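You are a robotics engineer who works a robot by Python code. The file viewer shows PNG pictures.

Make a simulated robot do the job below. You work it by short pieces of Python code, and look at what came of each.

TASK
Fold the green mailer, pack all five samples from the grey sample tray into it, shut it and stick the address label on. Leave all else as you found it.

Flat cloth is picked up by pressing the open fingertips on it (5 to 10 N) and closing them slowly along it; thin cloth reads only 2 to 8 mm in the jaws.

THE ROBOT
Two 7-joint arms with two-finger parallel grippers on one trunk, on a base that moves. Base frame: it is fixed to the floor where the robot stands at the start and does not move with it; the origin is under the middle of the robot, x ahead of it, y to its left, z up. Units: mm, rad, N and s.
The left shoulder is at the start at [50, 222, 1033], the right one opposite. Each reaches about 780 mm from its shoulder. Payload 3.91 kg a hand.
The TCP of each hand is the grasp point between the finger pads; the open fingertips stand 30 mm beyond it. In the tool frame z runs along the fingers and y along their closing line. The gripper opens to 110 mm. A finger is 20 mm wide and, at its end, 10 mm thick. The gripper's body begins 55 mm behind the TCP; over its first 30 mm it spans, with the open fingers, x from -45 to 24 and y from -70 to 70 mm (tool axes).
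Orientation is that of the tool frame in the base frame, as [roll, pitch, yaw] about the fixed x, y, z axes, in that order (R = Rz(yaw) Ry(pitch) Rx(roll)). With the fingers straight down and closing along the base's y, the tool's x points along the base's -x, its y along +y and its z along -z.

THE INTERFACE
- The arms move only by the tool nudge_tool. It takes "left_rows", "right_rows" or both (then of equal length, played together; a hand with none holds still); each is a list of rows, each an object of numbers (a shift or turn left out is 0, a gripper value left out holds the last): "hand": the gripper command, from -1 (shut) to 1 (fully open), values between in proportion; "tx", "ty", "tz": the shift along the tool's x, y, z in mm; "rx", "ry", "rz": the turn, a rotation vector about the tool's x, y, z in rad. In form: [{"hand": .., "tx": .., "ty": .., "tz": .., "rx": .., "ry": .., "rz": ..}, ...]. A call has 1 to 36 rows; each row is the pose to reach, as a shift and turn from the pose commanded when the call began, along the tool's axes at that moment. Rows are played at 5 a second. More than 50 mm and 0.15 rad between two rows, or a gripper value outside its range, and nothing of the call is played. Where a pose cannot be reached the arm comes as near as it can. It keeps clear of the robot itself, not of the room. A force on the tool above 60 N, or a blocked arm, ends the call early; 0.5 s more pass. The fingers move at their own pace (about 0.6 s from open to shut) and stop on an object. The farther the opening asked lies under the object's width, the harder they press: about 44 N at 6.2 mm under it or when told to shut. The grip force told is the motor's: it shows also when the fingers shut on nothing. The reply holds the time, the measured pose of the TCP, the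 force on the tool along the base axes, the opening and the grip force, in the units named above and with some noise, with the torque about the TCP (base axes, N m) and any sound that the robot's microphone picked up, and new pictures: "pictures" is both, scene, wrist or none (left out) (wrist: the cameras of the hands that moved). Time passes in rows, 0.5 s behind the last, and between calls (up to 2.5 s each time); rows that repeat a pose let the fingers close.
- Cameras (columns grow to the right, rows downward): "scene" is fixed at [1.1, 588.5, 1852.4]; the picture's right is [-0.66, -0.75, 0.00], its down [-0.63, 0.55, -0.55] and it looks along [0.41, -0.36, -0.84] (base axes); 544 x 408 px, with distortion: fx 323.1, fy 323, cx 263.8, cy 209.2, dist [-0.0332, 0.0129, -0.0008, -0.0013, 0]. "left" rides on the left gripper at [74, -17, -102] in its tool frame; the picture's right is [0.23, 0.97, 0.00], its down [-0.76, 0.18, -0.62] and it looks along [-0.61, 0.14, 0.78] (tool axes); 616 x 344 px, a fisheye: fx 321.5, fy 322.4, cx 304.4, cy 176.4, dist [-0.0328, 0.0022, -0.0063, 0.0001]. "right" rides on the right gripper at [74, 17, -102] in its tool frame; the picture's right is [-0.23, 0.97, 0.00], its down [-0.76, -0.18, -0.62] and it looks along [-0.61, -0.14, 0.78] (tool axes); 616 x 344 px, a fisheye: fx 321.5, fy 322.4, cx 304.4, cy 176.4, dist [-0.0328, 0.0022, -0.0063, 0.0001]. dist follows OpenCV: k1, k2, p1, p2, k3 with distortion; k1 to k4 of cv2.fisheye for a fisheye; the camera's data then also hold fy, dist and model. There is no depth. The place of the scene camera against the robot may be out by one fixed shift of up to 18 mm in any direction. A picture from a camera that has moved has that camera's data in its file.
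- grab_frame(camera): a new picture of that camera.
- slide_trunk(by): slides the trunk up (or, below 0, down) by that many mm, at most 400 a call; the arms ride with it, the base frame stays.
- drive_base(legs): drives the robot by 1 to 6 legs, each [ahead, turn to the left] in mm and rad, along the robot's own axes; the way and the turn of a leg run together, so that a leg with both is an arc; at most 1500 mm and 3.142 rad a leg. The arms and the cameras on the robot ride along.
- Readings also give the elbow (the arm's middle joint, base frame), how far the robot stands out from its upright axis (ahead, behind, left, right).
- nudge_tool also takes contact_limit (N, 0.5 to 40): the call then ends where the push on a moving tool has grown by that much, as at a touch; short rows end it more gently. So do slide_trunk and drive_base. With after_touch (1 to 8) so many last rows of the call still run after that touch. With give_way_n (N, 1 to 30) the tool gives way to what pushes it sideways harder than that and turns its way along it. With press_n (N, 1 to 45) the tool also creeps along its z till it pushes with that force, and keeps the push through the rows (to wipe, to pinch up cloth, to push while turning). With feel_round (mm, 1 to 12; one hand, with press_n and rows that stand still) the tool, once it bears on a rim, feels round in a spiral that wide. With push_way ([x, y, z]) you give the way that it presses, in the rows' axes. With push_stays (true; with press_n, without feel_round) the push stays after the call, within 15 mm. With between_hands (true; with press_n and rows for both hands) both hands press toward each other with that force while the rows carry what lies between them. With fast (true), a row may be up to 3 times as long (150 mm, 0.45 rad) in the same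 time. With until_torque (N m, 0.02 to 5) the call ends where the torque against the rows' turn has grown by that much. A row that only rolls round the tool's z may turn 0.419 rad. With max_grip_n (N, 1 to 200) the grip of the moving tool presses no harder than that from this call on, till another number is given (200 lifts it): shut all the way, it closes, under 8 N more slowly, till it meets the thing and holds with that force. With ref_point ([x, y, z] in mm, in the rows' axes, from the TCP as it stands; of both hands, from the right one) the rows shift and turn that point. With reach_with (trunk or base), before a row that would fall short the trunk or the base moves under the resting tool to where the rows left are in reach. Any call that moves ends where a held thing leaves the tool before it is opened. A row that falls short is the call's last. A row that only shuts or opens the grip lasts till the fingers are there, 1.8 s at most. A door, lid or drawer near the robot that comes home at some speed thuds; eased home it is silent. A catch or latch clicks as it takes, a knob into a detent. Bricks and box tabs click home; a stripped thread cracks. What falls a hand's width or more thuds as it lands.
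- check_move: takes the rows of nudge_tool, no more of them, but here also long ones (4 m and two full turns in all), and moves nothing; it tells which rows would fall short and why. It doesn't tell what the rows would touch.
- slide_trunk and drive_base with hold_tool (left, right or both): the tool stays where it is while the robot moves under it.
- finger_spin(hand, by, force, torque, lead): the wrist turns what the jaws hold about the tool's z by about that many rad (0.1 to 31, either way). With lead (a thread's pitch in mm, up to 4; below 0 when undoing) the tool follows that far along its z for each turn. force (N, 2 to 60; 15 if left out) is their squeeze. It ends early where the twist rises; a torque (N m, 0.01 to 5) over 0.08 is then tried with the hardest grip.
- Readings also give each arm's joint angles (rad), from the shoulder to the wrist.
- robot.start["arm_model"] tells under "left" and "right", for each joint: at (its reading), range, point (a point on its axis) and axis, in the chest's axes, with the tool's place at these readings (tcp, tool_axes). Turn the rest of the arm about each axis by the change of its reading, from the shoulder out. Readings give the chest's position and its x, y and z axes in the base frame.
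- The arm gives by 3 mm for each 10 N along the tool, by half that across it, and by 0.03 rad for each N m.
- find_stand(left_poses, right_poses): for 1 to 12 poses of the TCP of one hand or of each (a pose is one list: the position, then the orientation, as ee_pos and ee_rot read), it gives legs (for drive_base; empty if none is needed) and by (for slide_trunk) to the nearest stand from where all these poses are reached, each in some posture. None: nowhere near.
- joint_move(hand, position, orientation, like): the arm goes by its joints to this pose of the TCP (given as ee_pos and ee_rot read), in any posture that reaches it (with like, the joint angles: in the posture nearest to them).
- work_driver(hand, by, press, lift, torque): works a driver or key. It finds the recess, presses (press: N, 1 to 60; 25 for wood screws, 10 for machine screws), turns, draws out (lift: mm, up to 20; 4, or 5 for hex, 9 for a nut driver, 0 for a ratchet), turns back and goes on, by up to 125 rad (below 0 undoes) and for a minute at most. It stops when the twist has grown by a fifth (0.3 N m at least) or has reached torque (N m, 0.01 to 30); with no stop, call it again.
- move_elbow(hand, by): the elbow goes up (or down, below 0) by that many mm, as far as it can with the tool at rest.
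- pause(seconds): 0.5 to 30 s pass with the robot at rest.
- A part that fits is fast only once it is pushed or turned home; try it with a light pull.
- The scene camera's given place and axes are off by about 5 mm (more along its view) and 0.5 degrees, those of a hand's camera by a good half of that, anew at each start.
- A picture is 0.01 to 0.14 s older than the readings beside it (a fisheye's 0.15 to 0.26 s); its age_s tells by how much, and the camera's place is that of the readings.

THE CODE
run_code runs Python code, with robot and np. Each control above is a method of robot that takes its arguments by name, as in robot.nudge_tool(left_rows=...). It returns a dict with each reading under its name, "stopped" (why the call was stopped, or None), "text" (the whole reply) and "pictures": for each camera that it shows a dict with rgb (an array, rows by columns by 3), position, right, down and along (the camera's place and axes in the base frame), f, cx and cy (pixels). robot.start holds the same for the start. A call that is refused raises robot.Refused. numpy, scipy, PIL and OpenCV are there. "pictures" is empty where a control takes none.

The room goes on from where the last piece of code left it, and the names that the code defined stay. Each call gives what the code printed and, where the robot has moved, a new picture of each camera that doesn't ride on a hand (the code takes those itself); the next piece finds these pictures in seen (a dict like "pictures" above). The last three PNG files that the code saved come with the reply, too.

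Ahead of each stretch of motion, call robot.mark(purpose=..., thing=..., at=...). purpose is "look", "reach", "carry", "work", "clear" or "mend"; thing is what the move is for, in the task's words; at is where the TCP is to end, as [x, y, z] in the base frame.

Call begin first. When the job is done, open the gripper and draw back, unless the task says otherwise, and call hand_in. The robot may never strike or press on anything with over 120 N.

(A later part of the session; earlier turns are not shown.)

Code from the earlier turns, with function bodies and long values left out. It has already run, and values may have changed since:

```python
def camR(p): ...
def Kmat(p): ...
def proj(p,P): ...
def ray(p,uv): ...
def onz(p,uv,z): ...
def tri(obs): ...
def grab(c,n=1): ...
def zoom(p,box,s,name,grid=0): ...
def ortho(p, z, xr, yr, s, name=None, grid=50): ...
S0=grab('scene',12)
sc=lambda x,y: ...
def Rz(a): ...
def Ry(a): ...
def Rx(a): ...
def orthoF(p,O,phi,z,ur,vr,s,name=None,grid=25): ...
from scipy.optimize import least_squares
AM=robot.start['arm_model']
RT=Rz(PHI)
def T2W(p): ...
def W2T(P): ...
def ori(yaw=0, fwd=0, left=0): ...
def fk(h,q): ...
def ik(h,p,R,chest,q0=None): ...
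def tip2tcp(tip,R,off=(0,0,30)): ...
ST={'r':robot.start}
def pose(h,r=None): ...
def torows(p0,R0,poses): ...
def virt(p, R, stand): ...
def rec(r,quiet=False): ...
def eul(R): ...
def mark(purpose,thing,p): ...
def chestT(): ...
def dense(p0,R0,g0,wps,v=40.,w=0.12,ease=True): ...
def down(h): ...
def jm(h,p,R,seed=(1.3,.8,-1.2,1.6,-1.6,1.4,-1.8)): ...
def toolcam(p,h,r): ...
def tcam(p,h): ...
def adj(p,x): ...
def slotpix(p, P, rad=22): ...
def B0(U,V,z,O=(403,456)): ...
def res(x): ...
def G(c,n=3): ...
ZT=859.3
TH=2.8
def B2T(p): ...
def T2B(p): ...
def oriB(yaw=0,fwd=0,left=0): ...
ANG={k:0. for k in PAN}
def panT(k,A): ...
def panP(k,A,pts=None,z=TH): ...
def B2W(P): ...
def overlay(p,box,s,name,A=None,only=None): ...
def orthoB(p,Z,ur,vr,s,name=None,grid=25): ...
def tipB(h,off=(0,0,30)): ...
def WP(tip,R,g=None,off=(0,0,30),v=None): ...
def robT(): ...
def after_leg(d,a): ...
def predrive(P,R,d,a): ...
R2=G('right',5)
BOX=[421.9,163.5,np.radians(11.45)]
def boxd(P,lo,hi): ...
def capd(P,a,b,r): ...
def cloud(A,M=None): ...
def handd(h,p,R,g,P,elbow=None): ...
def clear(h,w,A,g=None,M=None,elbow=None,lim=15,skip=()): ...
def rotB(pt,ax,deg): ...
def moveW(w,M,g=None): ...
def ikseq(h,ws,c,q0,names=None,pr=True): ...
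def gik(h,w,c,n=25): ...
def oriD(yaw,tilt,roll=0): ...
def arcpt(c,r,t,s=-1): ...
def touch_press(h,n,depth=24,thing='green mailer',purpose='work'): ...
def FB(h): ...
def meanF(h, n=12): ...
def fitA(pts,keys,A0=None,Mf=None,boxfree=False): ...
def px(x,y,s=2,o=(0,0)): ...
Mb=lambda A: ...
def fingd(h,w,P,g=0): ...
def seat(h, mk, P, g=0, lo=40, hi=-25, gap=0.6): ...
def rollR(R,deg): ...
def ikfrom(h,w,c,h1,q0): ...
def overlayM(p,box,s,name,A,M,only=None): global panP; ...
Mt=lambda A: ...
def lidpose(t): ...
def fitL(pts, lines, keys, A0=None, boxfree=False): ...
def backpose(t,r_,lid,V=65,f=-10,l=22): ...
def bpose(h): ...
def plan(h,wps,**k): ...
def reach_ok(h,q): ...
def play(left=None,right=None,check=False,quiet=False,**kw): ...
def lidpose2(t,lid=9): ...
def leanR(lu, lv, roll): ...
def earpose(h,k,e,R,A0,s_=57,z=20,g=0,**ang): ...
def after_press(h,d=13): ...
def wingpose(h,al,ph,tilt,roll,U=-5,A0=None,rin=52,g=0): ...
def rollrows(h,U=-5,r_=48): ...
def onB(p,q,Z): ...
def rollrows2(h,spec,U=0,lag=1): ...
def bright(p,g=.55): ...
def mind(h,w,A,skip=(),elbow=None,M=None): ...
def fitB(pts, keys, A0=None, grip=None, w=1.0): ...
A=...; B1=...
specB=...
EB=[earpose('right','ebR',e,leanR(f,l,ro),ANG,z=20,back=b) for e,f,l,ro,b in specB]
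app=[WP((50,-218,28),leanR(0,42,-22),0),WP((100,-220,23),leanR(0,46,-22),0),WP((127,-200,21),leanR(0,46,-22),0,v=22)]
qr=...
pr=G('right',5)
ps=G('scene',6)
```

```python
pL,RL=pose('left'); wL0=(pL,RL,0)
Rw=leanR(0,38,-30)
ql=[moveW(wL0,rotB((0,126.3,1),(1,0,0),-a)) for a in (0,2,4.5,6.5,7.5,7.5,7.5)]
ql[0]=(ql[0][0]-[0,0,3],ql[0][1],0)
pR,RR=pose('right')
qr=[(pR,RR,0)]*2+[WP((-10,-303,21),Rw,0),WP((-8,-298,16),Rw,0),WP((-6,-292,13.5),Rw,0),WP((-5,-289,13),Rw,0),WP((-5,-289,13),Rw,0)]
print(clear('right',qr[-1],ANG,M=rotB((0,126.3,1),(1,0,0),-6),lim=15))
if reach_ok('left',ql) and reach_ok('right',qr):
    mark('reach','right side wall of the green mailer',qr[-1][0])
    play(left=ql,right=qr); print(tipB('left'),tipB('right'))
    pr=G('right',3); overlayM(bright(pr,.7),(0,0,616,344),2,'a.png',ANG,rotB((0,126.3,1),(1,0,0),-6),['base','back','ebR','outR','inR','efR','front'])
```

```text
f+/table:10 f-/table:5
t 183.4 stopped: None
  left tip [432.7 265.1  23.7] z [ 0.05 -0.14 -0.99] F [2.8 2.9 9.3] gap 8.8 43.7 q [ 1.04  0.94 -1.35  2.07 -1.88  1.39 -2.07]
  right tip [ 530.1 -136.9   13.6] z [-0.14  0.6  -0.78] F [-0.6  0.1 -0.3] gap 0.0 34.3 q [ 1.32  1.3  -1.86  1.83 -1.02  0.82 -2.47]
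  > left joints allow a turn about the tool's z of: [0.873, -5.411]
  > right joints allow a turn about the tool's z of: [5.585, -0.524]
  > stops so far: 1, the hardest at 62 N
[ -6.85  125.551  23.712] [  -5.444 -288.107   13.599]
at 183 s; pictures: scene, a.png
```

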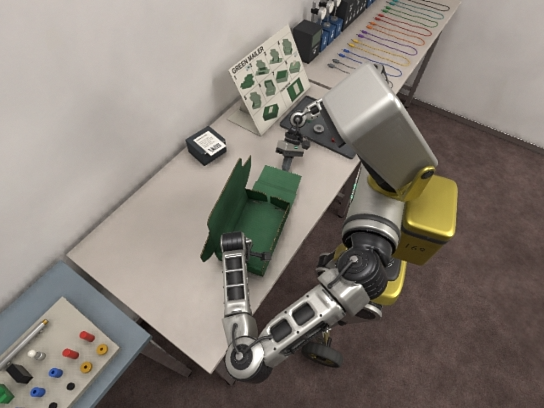

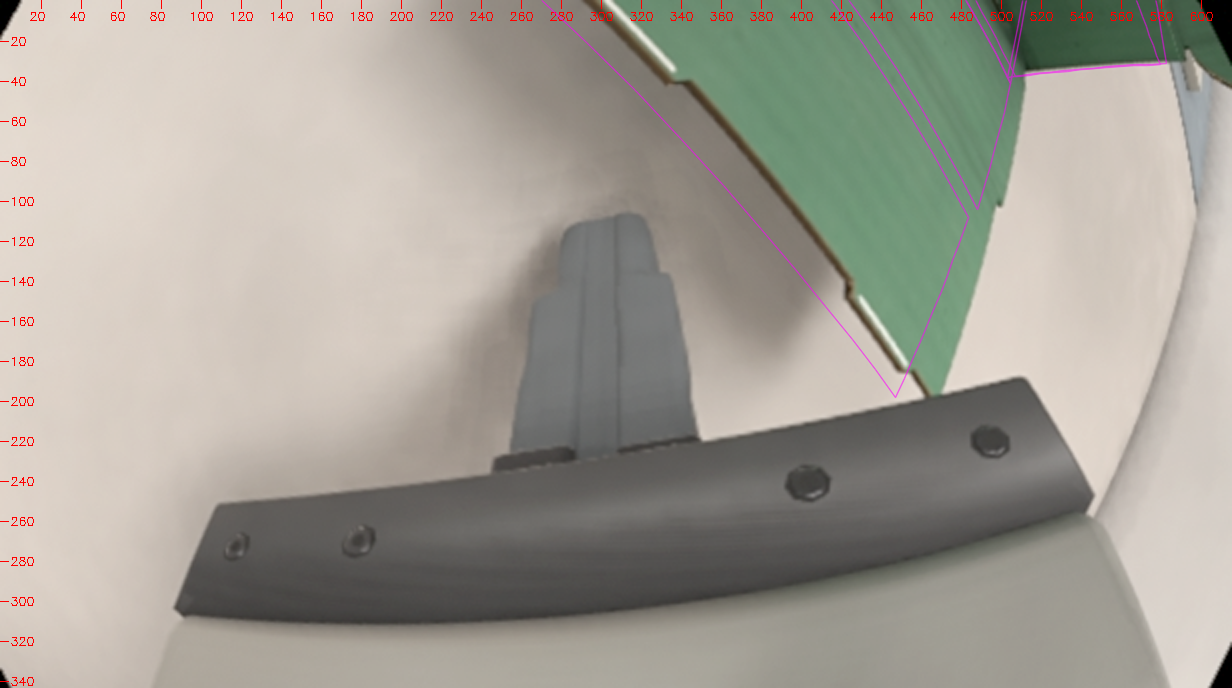

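```python
ANG.update(efR=89,ebR=89)
spec=[(16,3,38,30),(27,4,38,28),(40,4,37,24),(53,4,34,18),(62,4,31,14),(66,4,29,12),(78,4,23,6),(89,5,17,0),(90,20,13,0),(90,38,9,0),(90,56,5,0),(90,72,2,0),(90,84,0,0)]
WPS=[wingpose('right',*s) for s in spec]
for s,(w,A) in zip(spec,WPS): print(s,T2B(w[0]+w[1]@[0,0,30]).round(),clear('right',w,A,lim=9,skip=[('inR','f')]))
w1=WP((-5,-272,13),Rw,0)
qr=[WP((-5,-281,13),Rw,0),w1,w1,w1]+dense(w1[0],Rw,0,[w for w,A in WPS[:5]],v=17,w=.1)
ql=[moveW(wL0,rotB((0,126.3,1),(1,0,0),-a)) for a in (7.5,6.5,4.5,2.5,.8,0)]+[(wL0[0]-[0,0,d],wL0[1],0) for d in (2,4)]
if reach_ok('right',qr):
    mark('work','right side wall of the green mailer',qr[-1][0])
    play(left=ql,right=qr); print(tipB('left'),FB('left'),tipB('right'),FB('right'))
    A=WPS[4][1]
    pr=G('right',3); overlay(bright(pr,.7),(0,0,616,344),2,'a.png',A,['base','back','outR','inR','lid','dustR','front'])
    pl=G('left',3); overlay(bright(pl,.7),(0,0,616,344),2,'b.png',A,['base','back','outR','inR','lid','dustR'])
    ps=G('scene',5); overlay(bright(ps,.8),(180,140,330,300),6,'c.png',A)
```

```text
(16, 3, 38, 30) [  -5. -268.   25.] 
(27, 4, 38, 28) [  -5. -256.   53.] 
(40, 4, 37, 24) [  -5. -237.   80.] 
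(53, 4, 34, 18) [  -5. -212.  103.] 
(62, 4, 31, 14) [  -5. -193.  116.] 
(66, 4, 29, 12) [  -5. -185.  120.] 
(78, 4, 23, 6) [  -5. -158.  130.] 
(89, 5, 17, 0) [  -5. -131.  134.] 
(90, 20, 13, 0) [  -5. -113.  133.] 
(90, 38, 9, 0) [ -5. -94. 125.] 
(90, 56, 5, 0) [ -5. -79. 112.] 
(90, 72, 2, 0) [ -5. -71.  97.] 
(90, 84, 0, 0) [ -5. -68.  86.] 
t 186.6 stopped: None
  left tip [434.1 262.   24.7] z [ 0.02 -0.01 -1.  ] F [ 0.3  3.5 18.6] gap 8.8 44.4 q [ 1.09  0.85 -1.4   2.06 -1.95  1.53 -1.98]
  right tip [508.7 -45.2 114.4] z [-0.12  0.5  -0.86] F [ 0.5 -1.2  0. ] gap 0.0 34.0 q [ 1.63  1.14 -1.82  2.13 -1.31  0.96 -2.03]
  > left joints allow a turn about the tool's z of: [1.047, -5.236]
  > right joints allow a turn about the tool's z of: [5.236, -0.873]
  > stops so far: 1, the hardest at 62 N
[ -6.261 122.169  24.709] [ 1.147  3.344 18.6  ] [  -5.019 -193.947  114.404] [ 0.258 -1.254  0.   ]
at 187 s; pictures: scene, a.png, b.png, c.png
```

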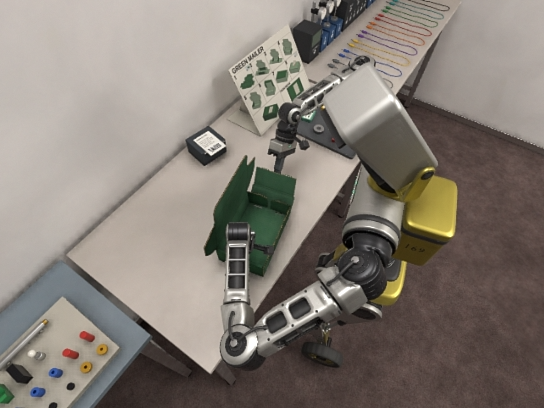

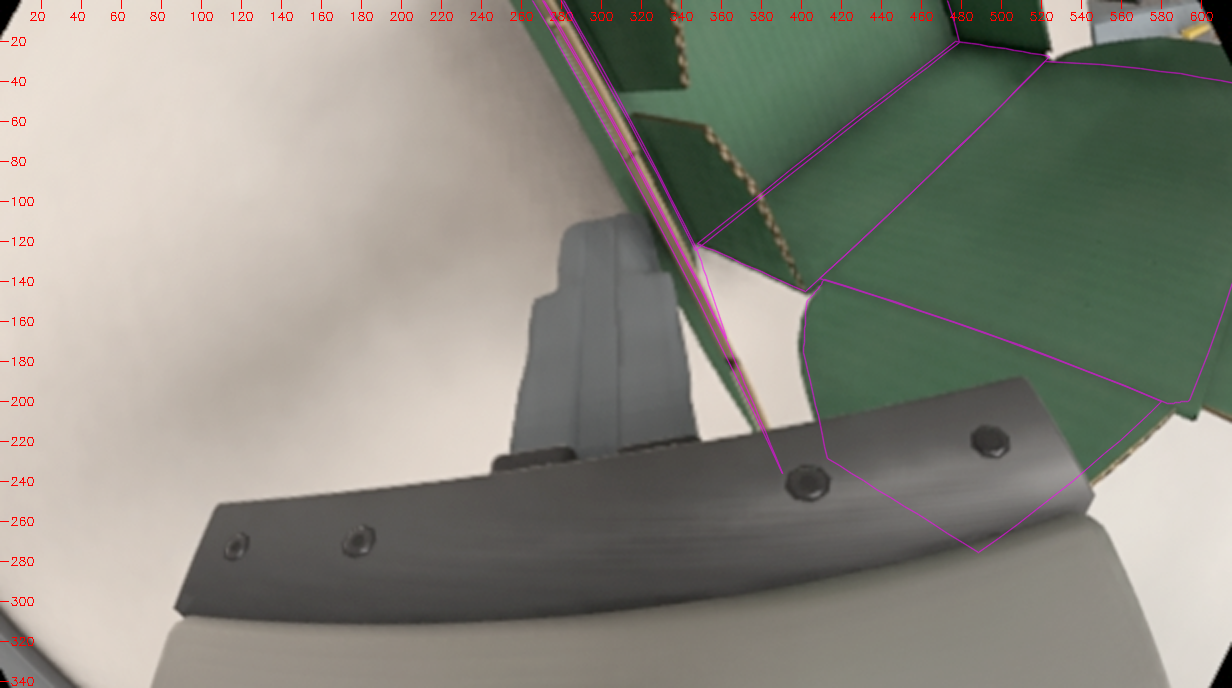

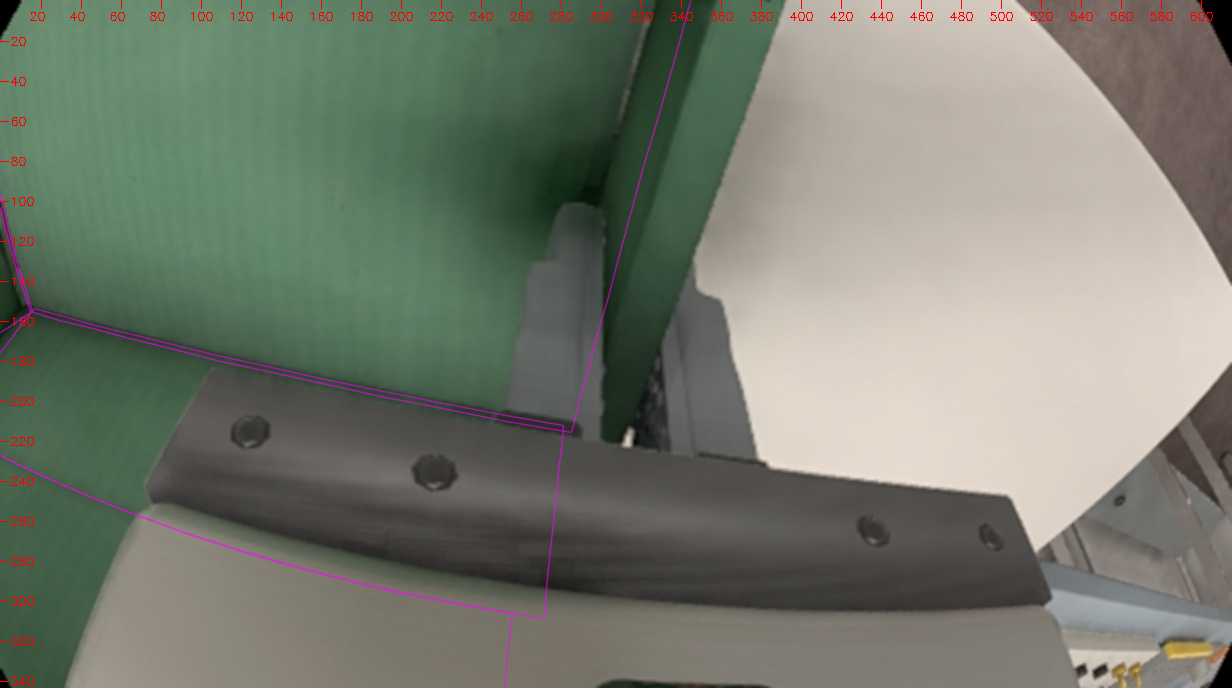

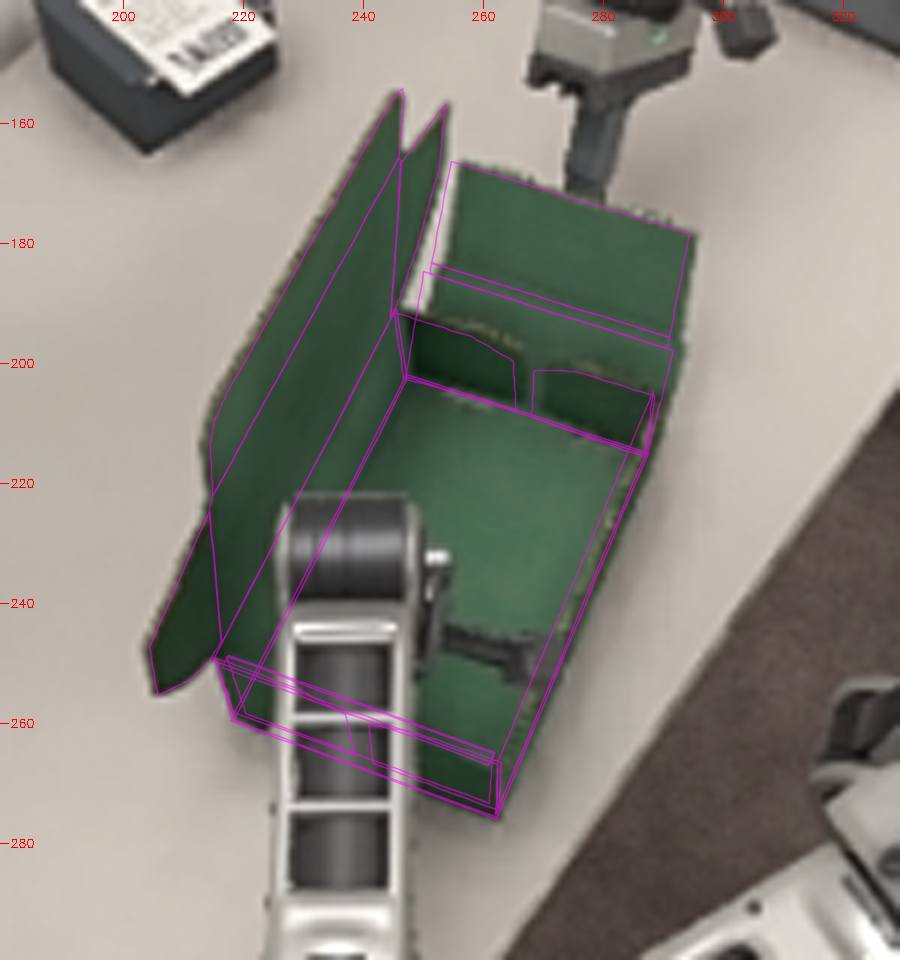

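```python
qr=plan('right',[w for w,A in WPS[5:]],v=17,w=.1)
R0_=leanR(0,0,0)
op=[(86,69,78),(86,70,95),(86,71,112),(85.5,72,128),(85,73,140),(84,74,145),(84,74,145)]
g=0
for z,vi,vo in op:
    qr.append(WP((-3,-(vi+vo)/2,z),R0_,g)); g=vo-vi
print(len(qr))
if reach_ok('right',qr):
    mark('work','right side wall of the green mailer',qr[-1][0])
    play(right=qr); print(tipB('left'),FB('left'),tipB('right'),FB('right'))
    A=dict(ANG,outR=87,spR=50,inR=40)
    pr=G('right',3); overlay(bright(pr,.7),(0,0,616,344),2,'a.png',A,['base','outR','spR','inR'])
    ps=G('scene',5); overlay(bright(ps,.8),(180,140,330,300),6,'c.png',A)
```

```text
18
t 190.3 stopped: None
  left tip [432.4 261.1  24.3] z [ 0.02 -0.   -1.  ] F [ 1.2  0.7 19.2] gap 8.8 44.5 q [ 1.09  0.84 -1.4   2.06 -1.95  1.54 -1.97]
  right tip [489.1  36.8  83.3] z [-0.  0. -1.] F [ 0.8 -0.3  0.9] gap 71.4 0.2 q [ 1.76  0.44 -1.94  1.96 -1.51  1.24 -1.67]
  > right joints allow a turn about the tool's z of: [4.712, -1.222]
  > stops so far: 1, the hardest at 62 N
[ -8.084 121.753  24.305] [ 1.345  0.436 19.2  ] [  -5.009 -109.648   83.3  ] [ 0.667 -0.453  0.9  ]
at 190 s; pictures: scene, a.png, c.png
```

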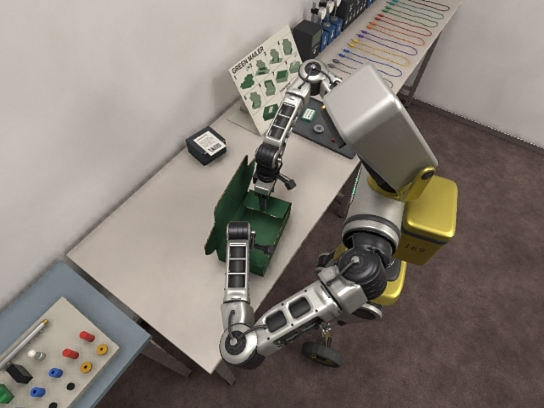

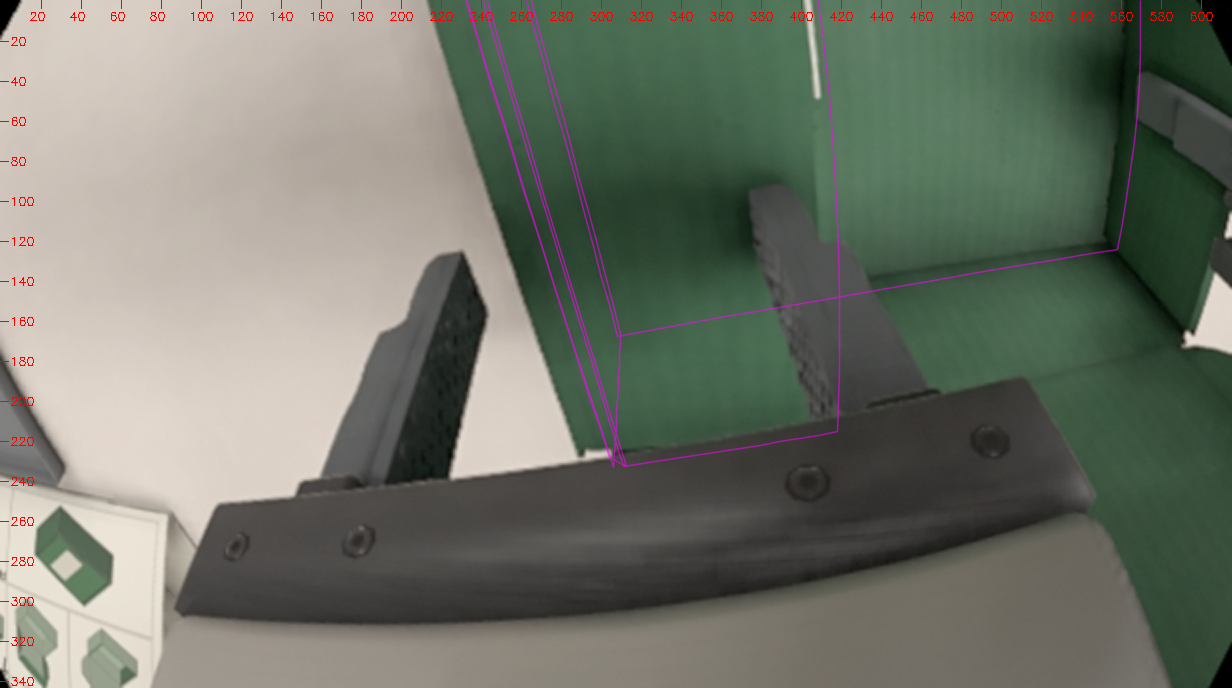

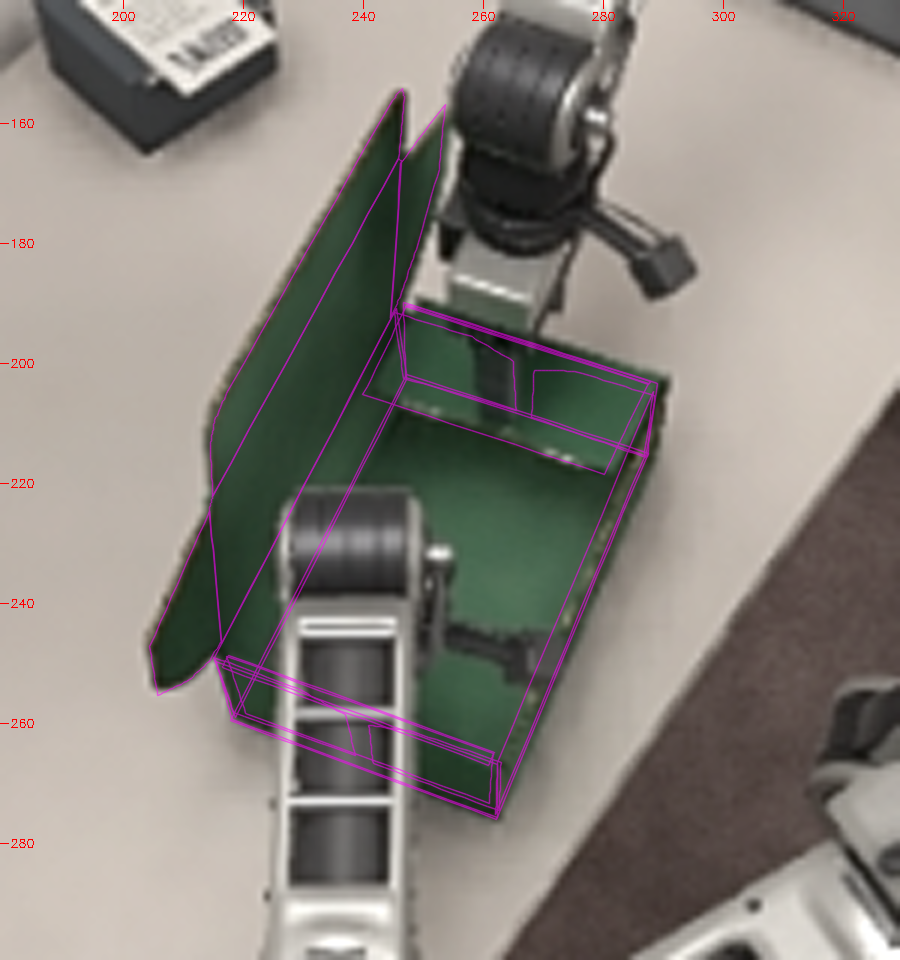

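```python
print(onB(pr,[px(428,0),px(578,452),px(815,170)],75).round(1))
spec=[(79,75,145),(74,76,145),(69,77,145),(63,78,143),(58,79,140),(53,80,136),(48,81,132),(43,83,129),(38,86,128),(33,89,127.3),(28,93,127),(24,97,126.8),(21,101,126.6),(20.5,106,126.5),(21.5,111,126.5),(22.5,116.2,126.4),(23.5,116.2,126.4)]
q=rollrows2('right',spec,U=-2); q[-1]=(q[-1][0],q[-1][1],0); q+=[q[-1]]*2
mark('work','right inner wall of the green mailer',q[-1][0])
r=play(right=q,contact_limit=28)
print(tipB('right').round(1),FB('right').round(1),FB('left').round(1))
pr=G('right'); zoom(bright(pr),(160,0,460,240),4,'a.png',20)
```

```text
[[ -71.7 -135.4   75. ]
 [  68.9 -136.6   75. ]
 [ -12.1  -57.3   75. ]]
t 194.8 stopped: None
  left tip [432.2 261.6  24.2] z [ 0.02 -0.   -1.  ] F [ 1.1  2.1 18.5] gap 8.7 44.4 q [ 1.09  0.84 -1.4   2.06 -1.96  1.53 -1.97]
  right tip [495.6  24.   25.5] z [ 0.   -0.01 -1.  ] F [ 0.9 -4.7  6.3] gap 8.4 36.7 q [ 1.65  0.44 -2.04  1.92 -1.65  1.14 -1.64]
  > right joints allow a turn about the tool's z of: [4.712, -1.222]
  > stops so far: 1, the hardest at 62 N
[  -1.7 -123.6   25.5] [-0.2 -4.7  6.3] [ 1.6  1.8 18.5]
at 195 s; pictures: scene, a.png
```

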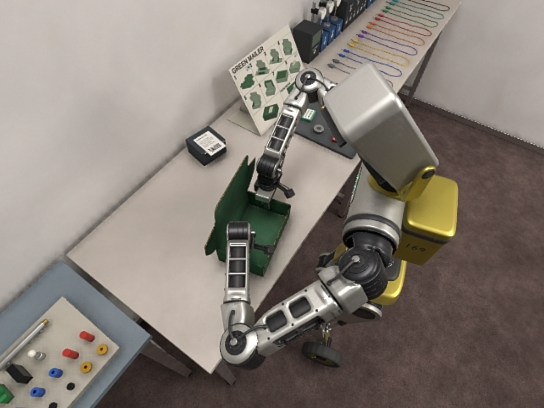

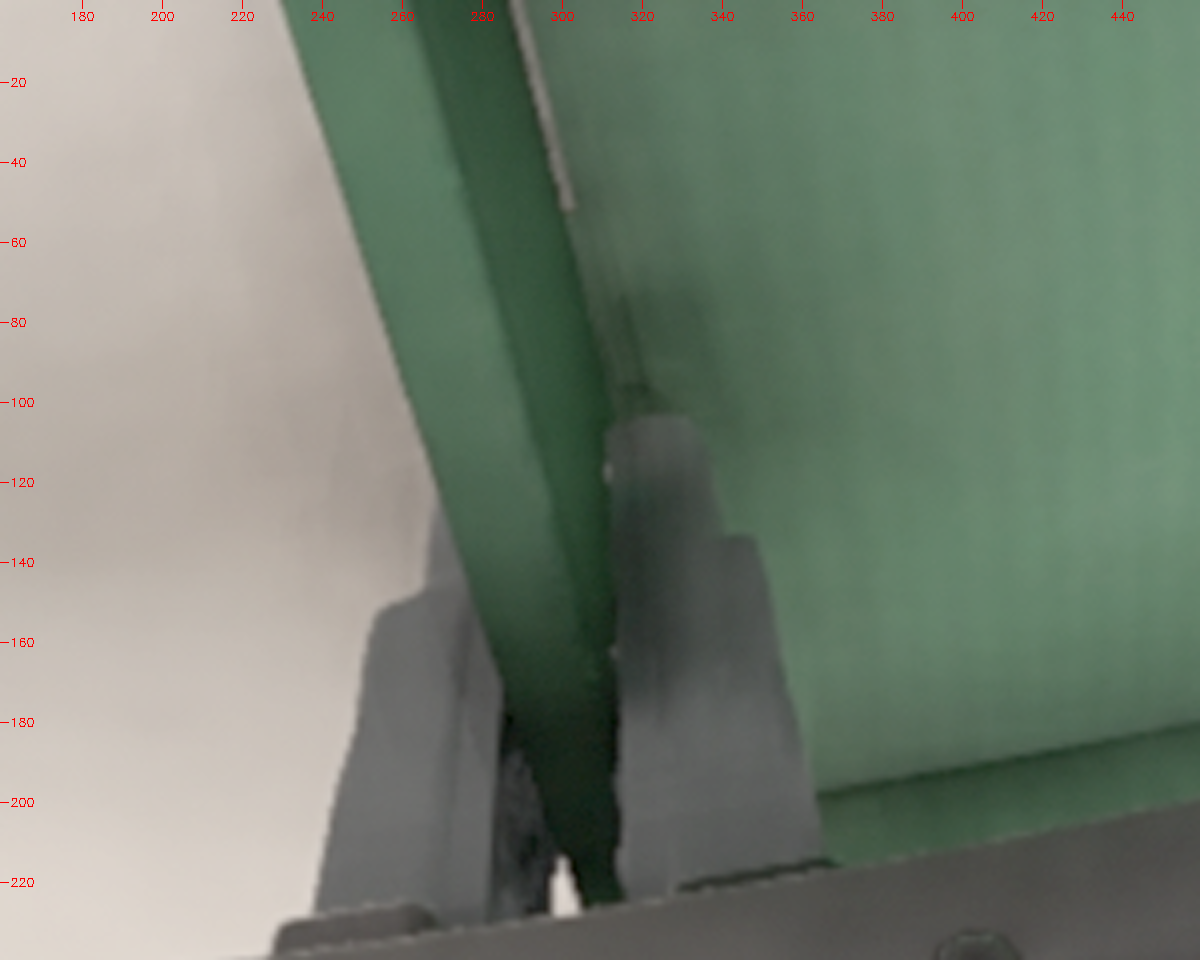

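```python
p0,R0=bpose('right'); p0=p0+Rz(BOX[2])@[0,-1.5,0]
q=[(p0,R0,0)]*2+[(p0-[0,0,d],R0,0) for d in (1.5,3,5,7,9,11,12.5,13.5)]
mark('work','right inner wall of the green mailer',q[-1][0])
r=play(right=q,max_grip_n=20,contact_limit=34)
print(tipB('right').round(1),FB('right').round(1),FB('left').round(1))
pr=G('right'); zoom(bright(pr),(160,0,460,240),4,'a.png',20)
```

```text
t 197.2 stopped: None
  left tip [432.2 261.6  24.2] z [ 0.02 -0.   -1.  ] F [ 1.8  2.2 17.2] gap 8.7 44.0 q [ 1.09  0.84 -1.4   2.05 -1.96  1.53 -1.98]
  right tip [496.5  24.2  23.3] z [ 0.02 -0.   -1.  ] F [-1.3 -4.7 30.1] gap 9.3 21.0 q [ 1.65  0.44 -2.05  1.92 -1.67  1.14 -1.63]
  > right joints allow a turn about the tool's z of: [4.712, -1.222]
  > heard: click, click
  > stops so far: 1, the hardest at 62 N
[  -0.7 -123.6   23.3] [-2.3 -4.3 30.1] [ 2.3  1.8 17.2]
at 197 s; pictures: scene, a.png
```

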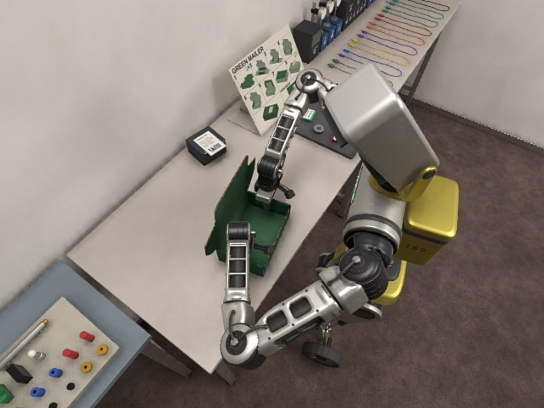

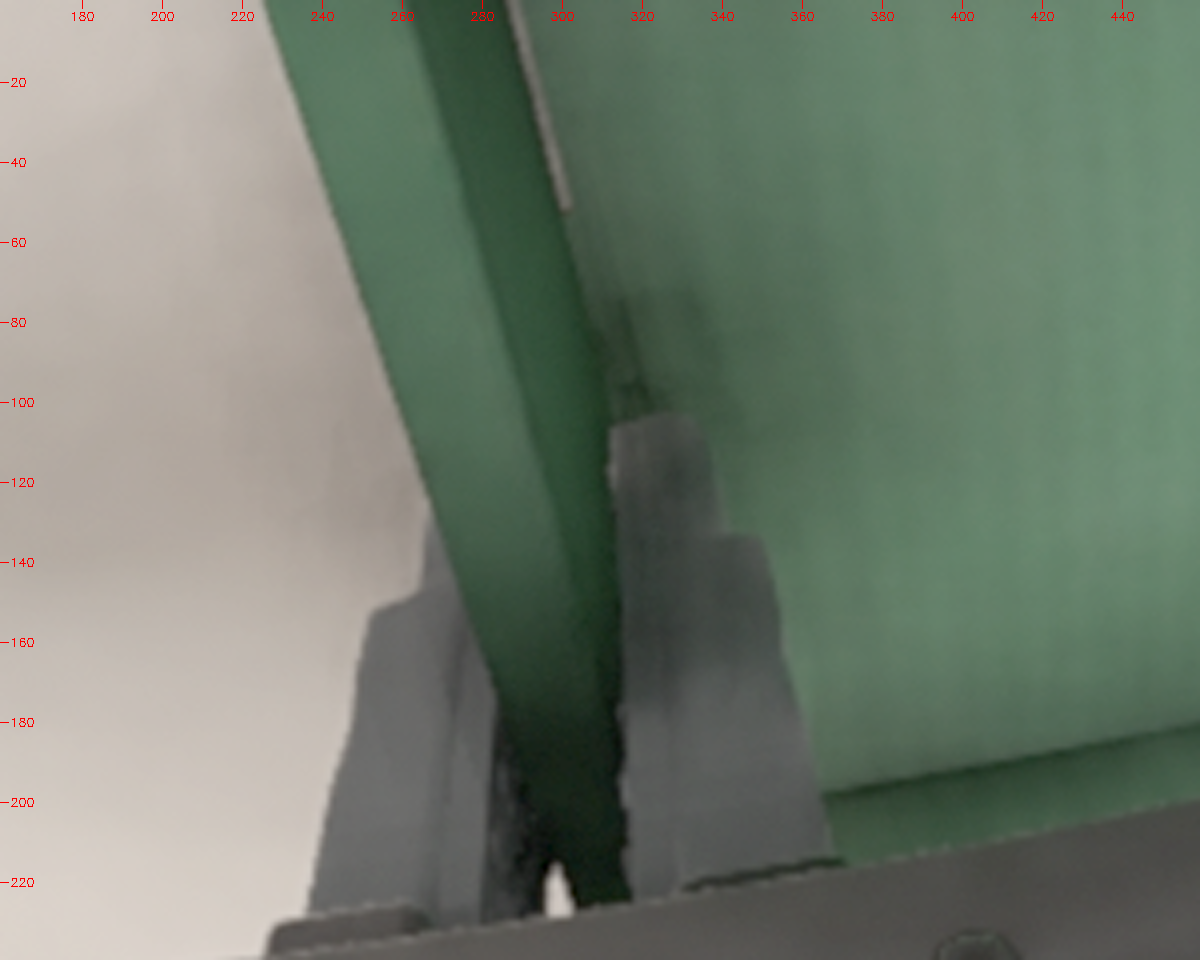

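```python
ANG.update(outR=90,spR=90,inR=90,efR=90,ebR=90,front=89)
print(W2T(R2['position']).round(1), RT.T@np.array(R2['along']))
zoom(R2,(0,0,616,344),2,'a.png',50)
zoom(S0,(260,60,400,180),8,'b.png',20)
```

```text
[ 381.4 -227.3  347.9] [ 0.624 -0.014 -0.781]
at 197 s; pictures: a.png, b.png
```

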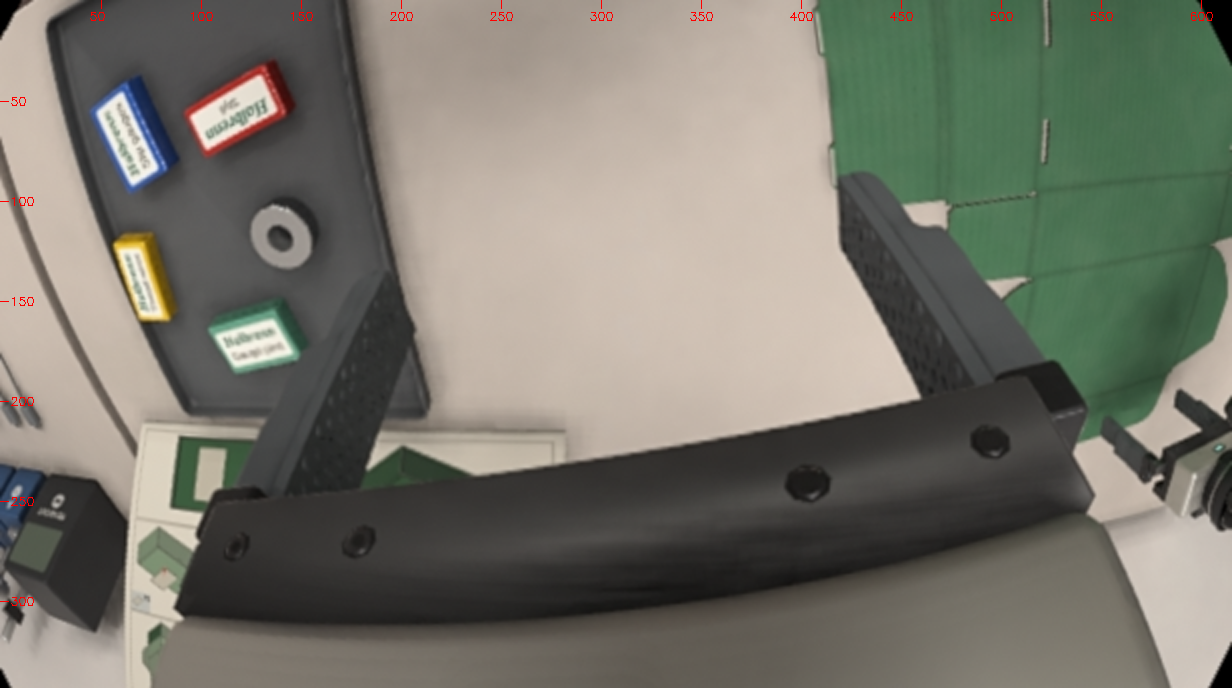

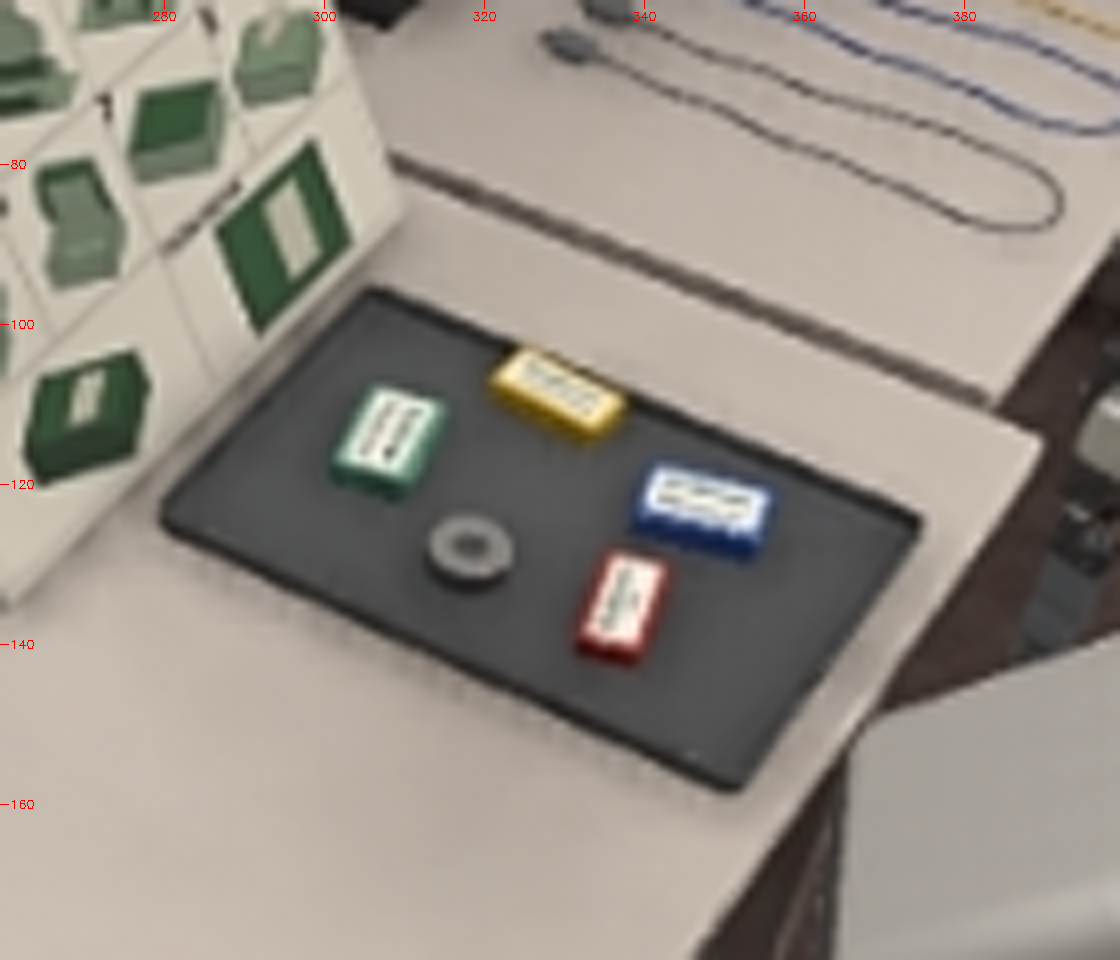

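```python
zoom(bright(R2,.8),(40,20,170,110),9,'a.png',10); zoom(bright(R2,.8),(45,92,175,196),9,'b.png',10)
print(S0['position'],ps['position'])
```

```text
[   1.1  588.5 1852.4] [   1.445  582.649 1852.042]
at 197 s; pictures: a.png, b.png
```

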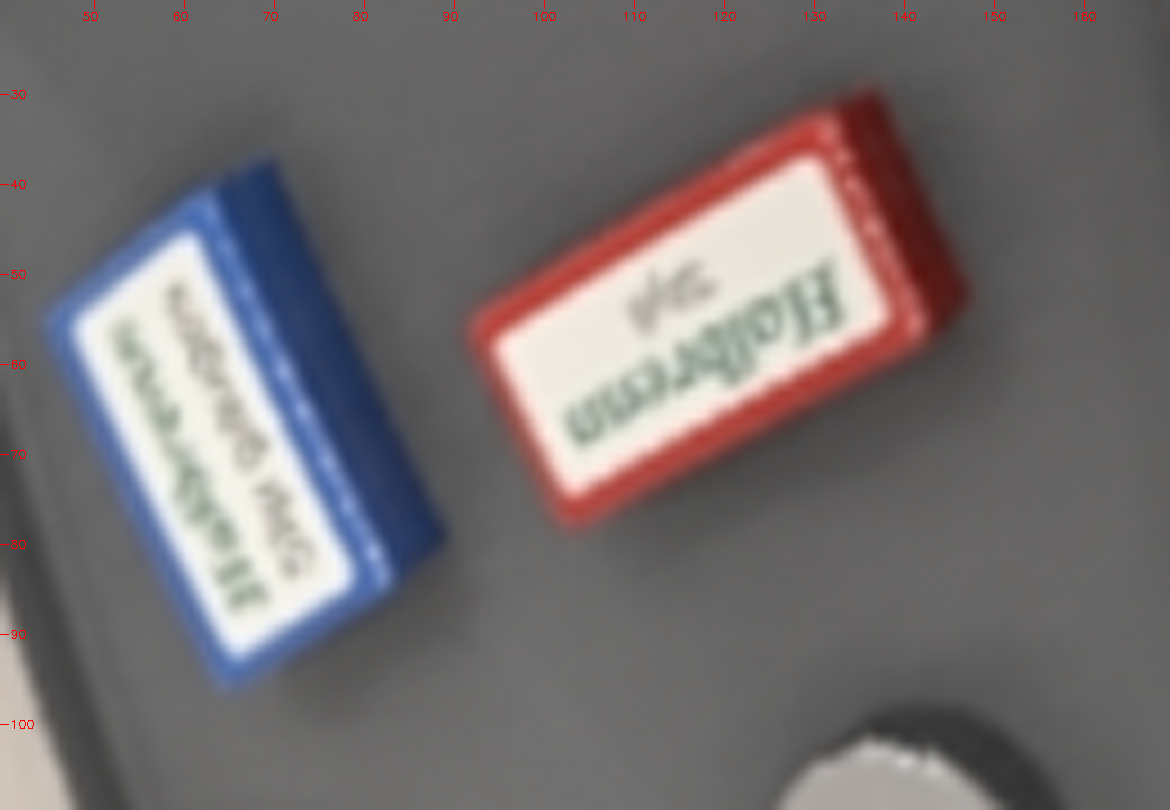

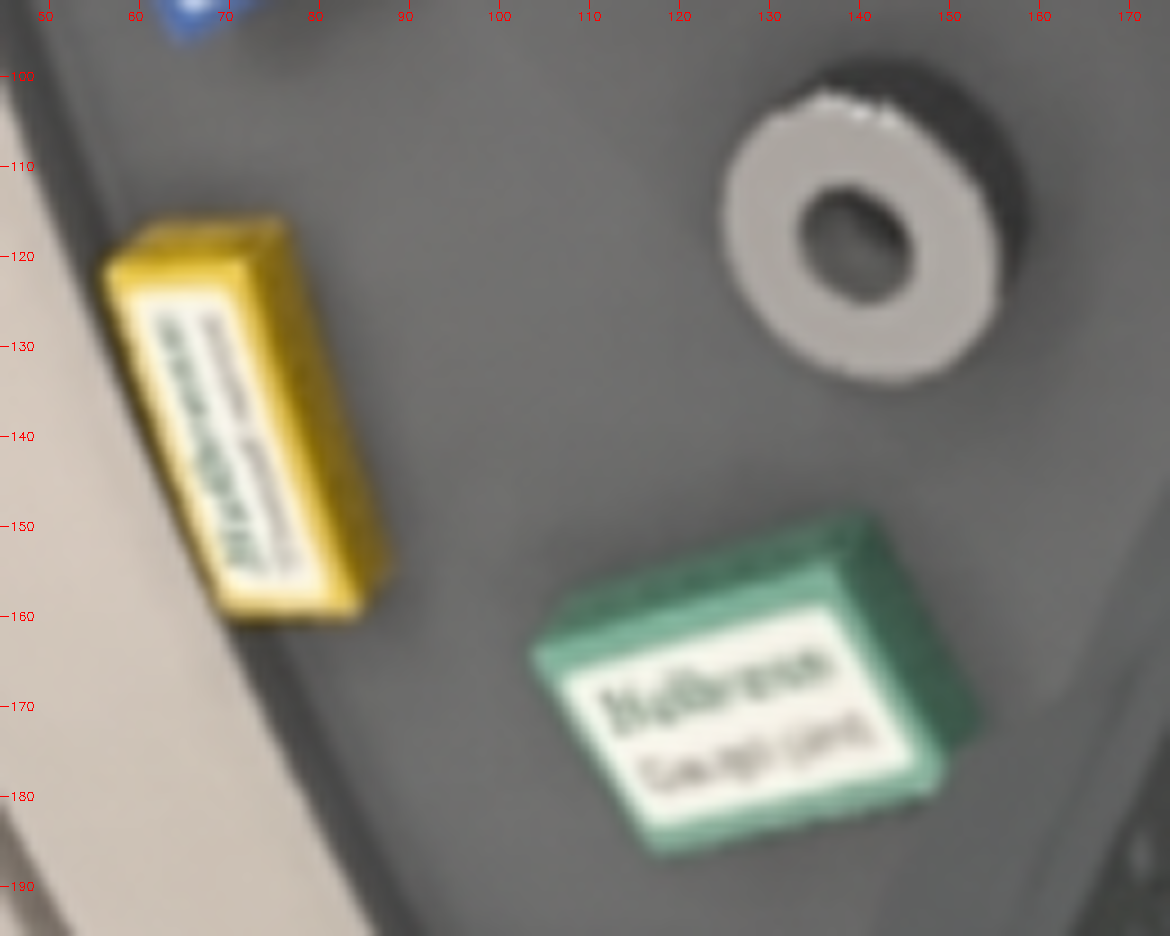

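```python
ZF=4.
def cub(x):
    u,v,a,L,W,H=x; c=np.array([[1,1],[-1,1],[-1,-1],[1,-1]])*[L/2,W/2]
    P=np.c_[c,np.zeros(4)]@Rz(a).T+[u,v,ZF]; return P+[0,0,H],P
def fitcub(obs,x0=None):
    # obs: (picture, top pixels, bottom pixels)
    if x0 is None:
        p,t,b=obs[0]; Q=np.array([W2T(P) for P in onz(p,np.array(t),ZT+25)]); e1,e2=Q[1]-Q[0],Q[2]-Q[1]
        if np.linalg.norm(e2)>np.linalg.norm(e1): e1,e2=e2,e1
        x0=[*Q.mean(0)[:2],np.arctan2(e1[1],e1[0]),np.linalg.norm(e1),np.linalg.norm(e2),21]
    def f(x):
        T_,B_=cub(x); out=[]
        for p,t,b in obs:
            for P,qs in ((T_,t),(B_,b)):
                uv=proj(p,np.array([T2W(q) for q in P]))
                for q in qs: d=uv-q; out+=list(d[np.argmin(np.linalg.norm(d,axis=1))])
        return out
    s=least_squares(f,x0); x=s.x.copy(); x[2]=(x[2]+np.pi/2)%np.pi-np.pi/2
    print(np.round([x[0],x[1],np.degrees(x[2]),*x[3:]],1),'rms',np.sqrt(np.mean(s.fun**2)).round(2)); return x
a=lambda L:[px(x,y,9,(40,20)) for x,y in L]; b=lambda L:[px(x,y,9,(45,92)) for x,y in L]
OBS={'blue':[(R2,a([(213,187),(400,588),(226,697),(42,322)]),a([(273,155),(450,533)]))],
'red':[(R2,a([(833,103),(932,342),(572,535),(463,325)]),a([(878,83),(975,292)]))],
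'yellow':[(R2,b([(248,255),(360,617),(222,620),(102,262)]),b([(285,215),(397,570),(150,224)]))],
'green':[(R2,b([(832,558),(952,790),(655,860),(527,648)]),b([(868,507),(987,720),(570,597)]))]}
SM={}
for k in OBS: print(k,end=' '); SM[k]=fitcub(OBS[k])
def fitring(obs):
    def f(x):
        out=[]
        for p,t,b_ in obs:
            for qs,z in ((t,ZF+x[3]),(b_,ZF)):
                if len(qs): out+=[np.linalg.norm(W2T(P)[:2]-x[:2])-x[2]/2 for P in onz(p,np.array(qs),ZT+z)]
        return out
    s=least_squares(f,[552,-452,48,16]); print('ring',s.x.round(1),s.fun.round(1)); return np.array([s.x[0],s.x[1],0,s.x[2],s.x[2],s.x[3]])
OBS['ring']=[(R2,b([(722,215),(830,90),(1002,265),(895,383),(770,335),(945,160),(760,118),(975,345)]),b([(890,58),(1030,200),(985,110)]))]
SM['ring']=fitring(OBS['ring'])
print('tray',[W2T(P).round() for P in onz(R2,np.array([px(46,28),px(187,413),px(430,415),px(348,0)]),ZT+12)])
print('card',[W2T(P).round() for P in onz(R2,np.array([px(143,423),px(563,432)]),ZT+2)])
```

```text
blue [ 457.4 -543.8   14.2   69.    45.3   15.9] rms 0.32
red [ 458.  -450.9  -75.1   69.4   34.5   14.3] rms 0.48
yellow [ 568.6 -581.9   -5.2   71.    34.7   13.7] rms 0.31
green [ 627.3 -492.   -78.7   69.2   44.6   16. ] rms 0.38
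ring [ 546.4 -441.    46.8   13.2] [-0.8  1.1  0.6 -0.2  0.4 -1.4  0.2  0.1 -0.1 -0.   0. ]
tray [array([ 356., -612.,   12.]), array([ 708., -607.,   12.]), array([ 705., -369.,   12.]), array([ 407., -366.,   12.])]
card [array([ 733., -690.,    2.]), array([ 734., -271.,    2.])]
at 197 s; pictures: none, as the robot has not moved
```

```python
BOX[:]=[468.5,144.6,np.radians(13.4)]
print(tipB('left'),tipB('right'))
nb=B2T([-2,-.9,0]); BOX[0],BOX[1]=nb[0],nb[1]
def lidA(al,back=None,**k):
    A=dict(ANG); A.update(k)
    if back is not None: A['back']=back
    A['lid']=180-al-A['back']; return A
def lidW(A,s,v,n,psi,g,h='left',cam=1,yawn=0):
    # tip centre at (s,v,n) in the lid's frame; fingers in the lid's plane, pointing inward and by psi toward the hinge
    R,t=panT('lid',A); sg=1 if h=='left' else -1; ps_=np.radians(psi)
    z=np.array([-np.sin(ps_),-sg*np.cos(ps_),0]); x=cam*np.array([np.cos(ps_),-sg*np.sin(ps_),0]); y=np.cross(z,x)
    Rt=Rz(BOX[2])@R@Rx(np.radians(sg*yawn))@np.c_[x,y,z]
    return WP(R@np.array([152+s,v,TH/2+n])+t,Rt,g)
h1=robT()[1]
for psi in (25,35,45):
    q0=np.array(ST['r']['left_joint angles'])
    q0,er,el=ikfrom('left',WP((60,200,130),leanR(0,-30,45),0),chestT(),h1,q0); print('psi',psi)
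    for al,s,v,n in ((85,72,165,-15),(85,85,115,20),(85,98,72,1),(97,98,72,1),(70,98,72,1),(45,98,72,1),(30,98,72,1),(16,98,72,1),(16,125,135,1)):
        A=lidA(al,dustL=177 if v<100 or al<80 else 0 if v>150 else 90); w=lidW(A,s,v,n,psi,50 if n==20 else 5)
        q0,er,el=ikfrom('left',w,chestT(),h1,q0)
        print(' ',al,s,v,round(er,1),q0.round(2),T2B(el).round(),clear('left',w,A,elbow=el,lim=10,skip=[('dustL','f'),('lid','f')]))
print(np.array(AM['left']['range']).round(2).tolist())
```

```text
[ -8.152 122.223  24.206] [  -0.679 -123.591   23.304]
psi 25
  85 72 165 0.0 [ 0.9   1.08 -0.99  1.45 -0.73  1.25 -1.59] [-198.  427.  266.] 
  85 85 115 0.0 [ 0.86  1.14 -1.01  1.73 -0.76  1.06 -1.47] [-214.  436.  272.] 
  85 98 72 0.0 [ 0.95  1.03 -1.05  1.72 -0.84  1.01 -1.34] [-184.  419.  264.] 
  97 98 72 0.0 [ 1.03  0.92 -1.09  1.53 -0.8   1.16 -1.2 ] [-154.  399.  263.] 
  70 98 72 0.0 [ 0.82  1.15 -1.    1.92 -0.86  0.8  -1.57] [-220.  437.  269.] 
  45 98 72 0.0 [ 0.43  1.27 -0.83  2.11 -0.76  0.5  -2.2 ] [-272.  452.  266.] 
  30 98 72 0.0 [ 0.05  1.2  -0.57  2.13 -0.67  0.45 -2.68] [-304.  445.  238.] 
  16 98 72 0.0 [-0.23  0.96 -0.3   2.07 -0.81  0.58 -2.95] [-349.  411.  178.] 
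  16 125 135 0.0 [-0.53  0.88  0.11  2.05 -0.8   0.85 -2.95] [-404.  403.  183.] 
psi 35
  85 72 165 0.0 [ 0.99  1.1  -1.05  1.54 -0.9   1.22 -1.43] [-196.  431.  281.] 
  85 85 115 0.0 [ 0.98  1.15 -1.07  1.8  -0.95  1.06 -1.27] [-207.  437.  286.] 
  85 98 72 0.0 [ 1.06  1.03 -1.1   1.79 -1.04  1.04 -1.13] [-174.  418.  280.] 
  97 98 72 0.0 [ 1.13  0.9  -1.13  1.56 -0.96  1.22 -1.05] [-142.  395.  278.] 
  70 98 72 0.0 [ 0.96  1.18 -1.09  2.02 -1.13  0.78 -1.27] [-214.  440.  287.] 
  45 98 72 0.0 [ 0.71  1.35 -1.13  2.25 -1.22  0.3  -1.69] [-267.  459.  298.] 
  30 98 72 0.0 [ 0.07  1.29 -0.65  2.27 -1.04  0.17 -2.3 ] [-305.  454.  261.] 
  16 98 72 0.0 [-0.35  0.97 -0.27  2.2  -0.99  0.33 -2.82] [-368.  413.  185.] body/outL:10
  16 125 135 0.0 [-0.69  0.89  0.17  2.19 -0.85  0.6  -2.94] [-428.  404.  199.] 
psi 45
  85 72 165 0.0 [ 1.08  1.1  -1.09  1.63 -1.08  1.23 -1.26] [-189.  430.  292.] 
  85 85 115 0.0 [ 1.08  1.13 -1.1   1.86 -1.15  1.12 -1.06] [-196.  434.  295.] 
  85 98 72 0.0 [ 1.16  0.99 -1.13  1.83 -1.22  1.12 -0.93] [-160.  412.  290.] f+/tuck:4 f-/tuck:3 body/tuck:6
  97 98 72 0.0 [ 1.21  0.85 -1.15  1.58 -1.12  1.31 -0.91] [-127.  385.  289.] f+/tuck:4 f-/tuck:3 body/tuck:6
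  70 98 72 0.0 [ 1.06  1.15 -1.13  2.1  -1.41  0.86 -0.95] [-203.  437.  295.] f+/tuck:4 f-/tuck:3 body/tuck:6
  45 98 72 0.0 [ 0.75  1.35 -1.14  2.38 -2.08  0.39 -0.81] [-264.  459.  300.] f+/tuck:4 f-/tuck:3 body/tuck:6
  30 98 72 0.0 [ 0.    1.27 -0.61  2.4  -2.7   0.24 -0.68] [-310.  453.  255.] f+/tuck:4 f-/tuck:3 body/tuck:6
  16 98 72 0.0 [-0.36  1.05 -0.4   2.31 -2.81  0.04 -1.03] [-363.  426.  203.] body/front:9 f+/tuck:4 f-/tuck:3 body/tuck:6 body/outL:8 body/efL:10
  16 125 135 0.0 [-0.89  1.21  0.09  2.31 -2.8  -0.22 -0.95] [-394.  450.  274.] 
[[-1.15, 2.97], [-0.4, 2.57], [-2.57, 2.57], [0.03, 2.51], [-2.86, 2.86], [-2.01, 2.01], [-3.0, 3.0]]
at 197 s; pictures: none, as the robot has not moved
```

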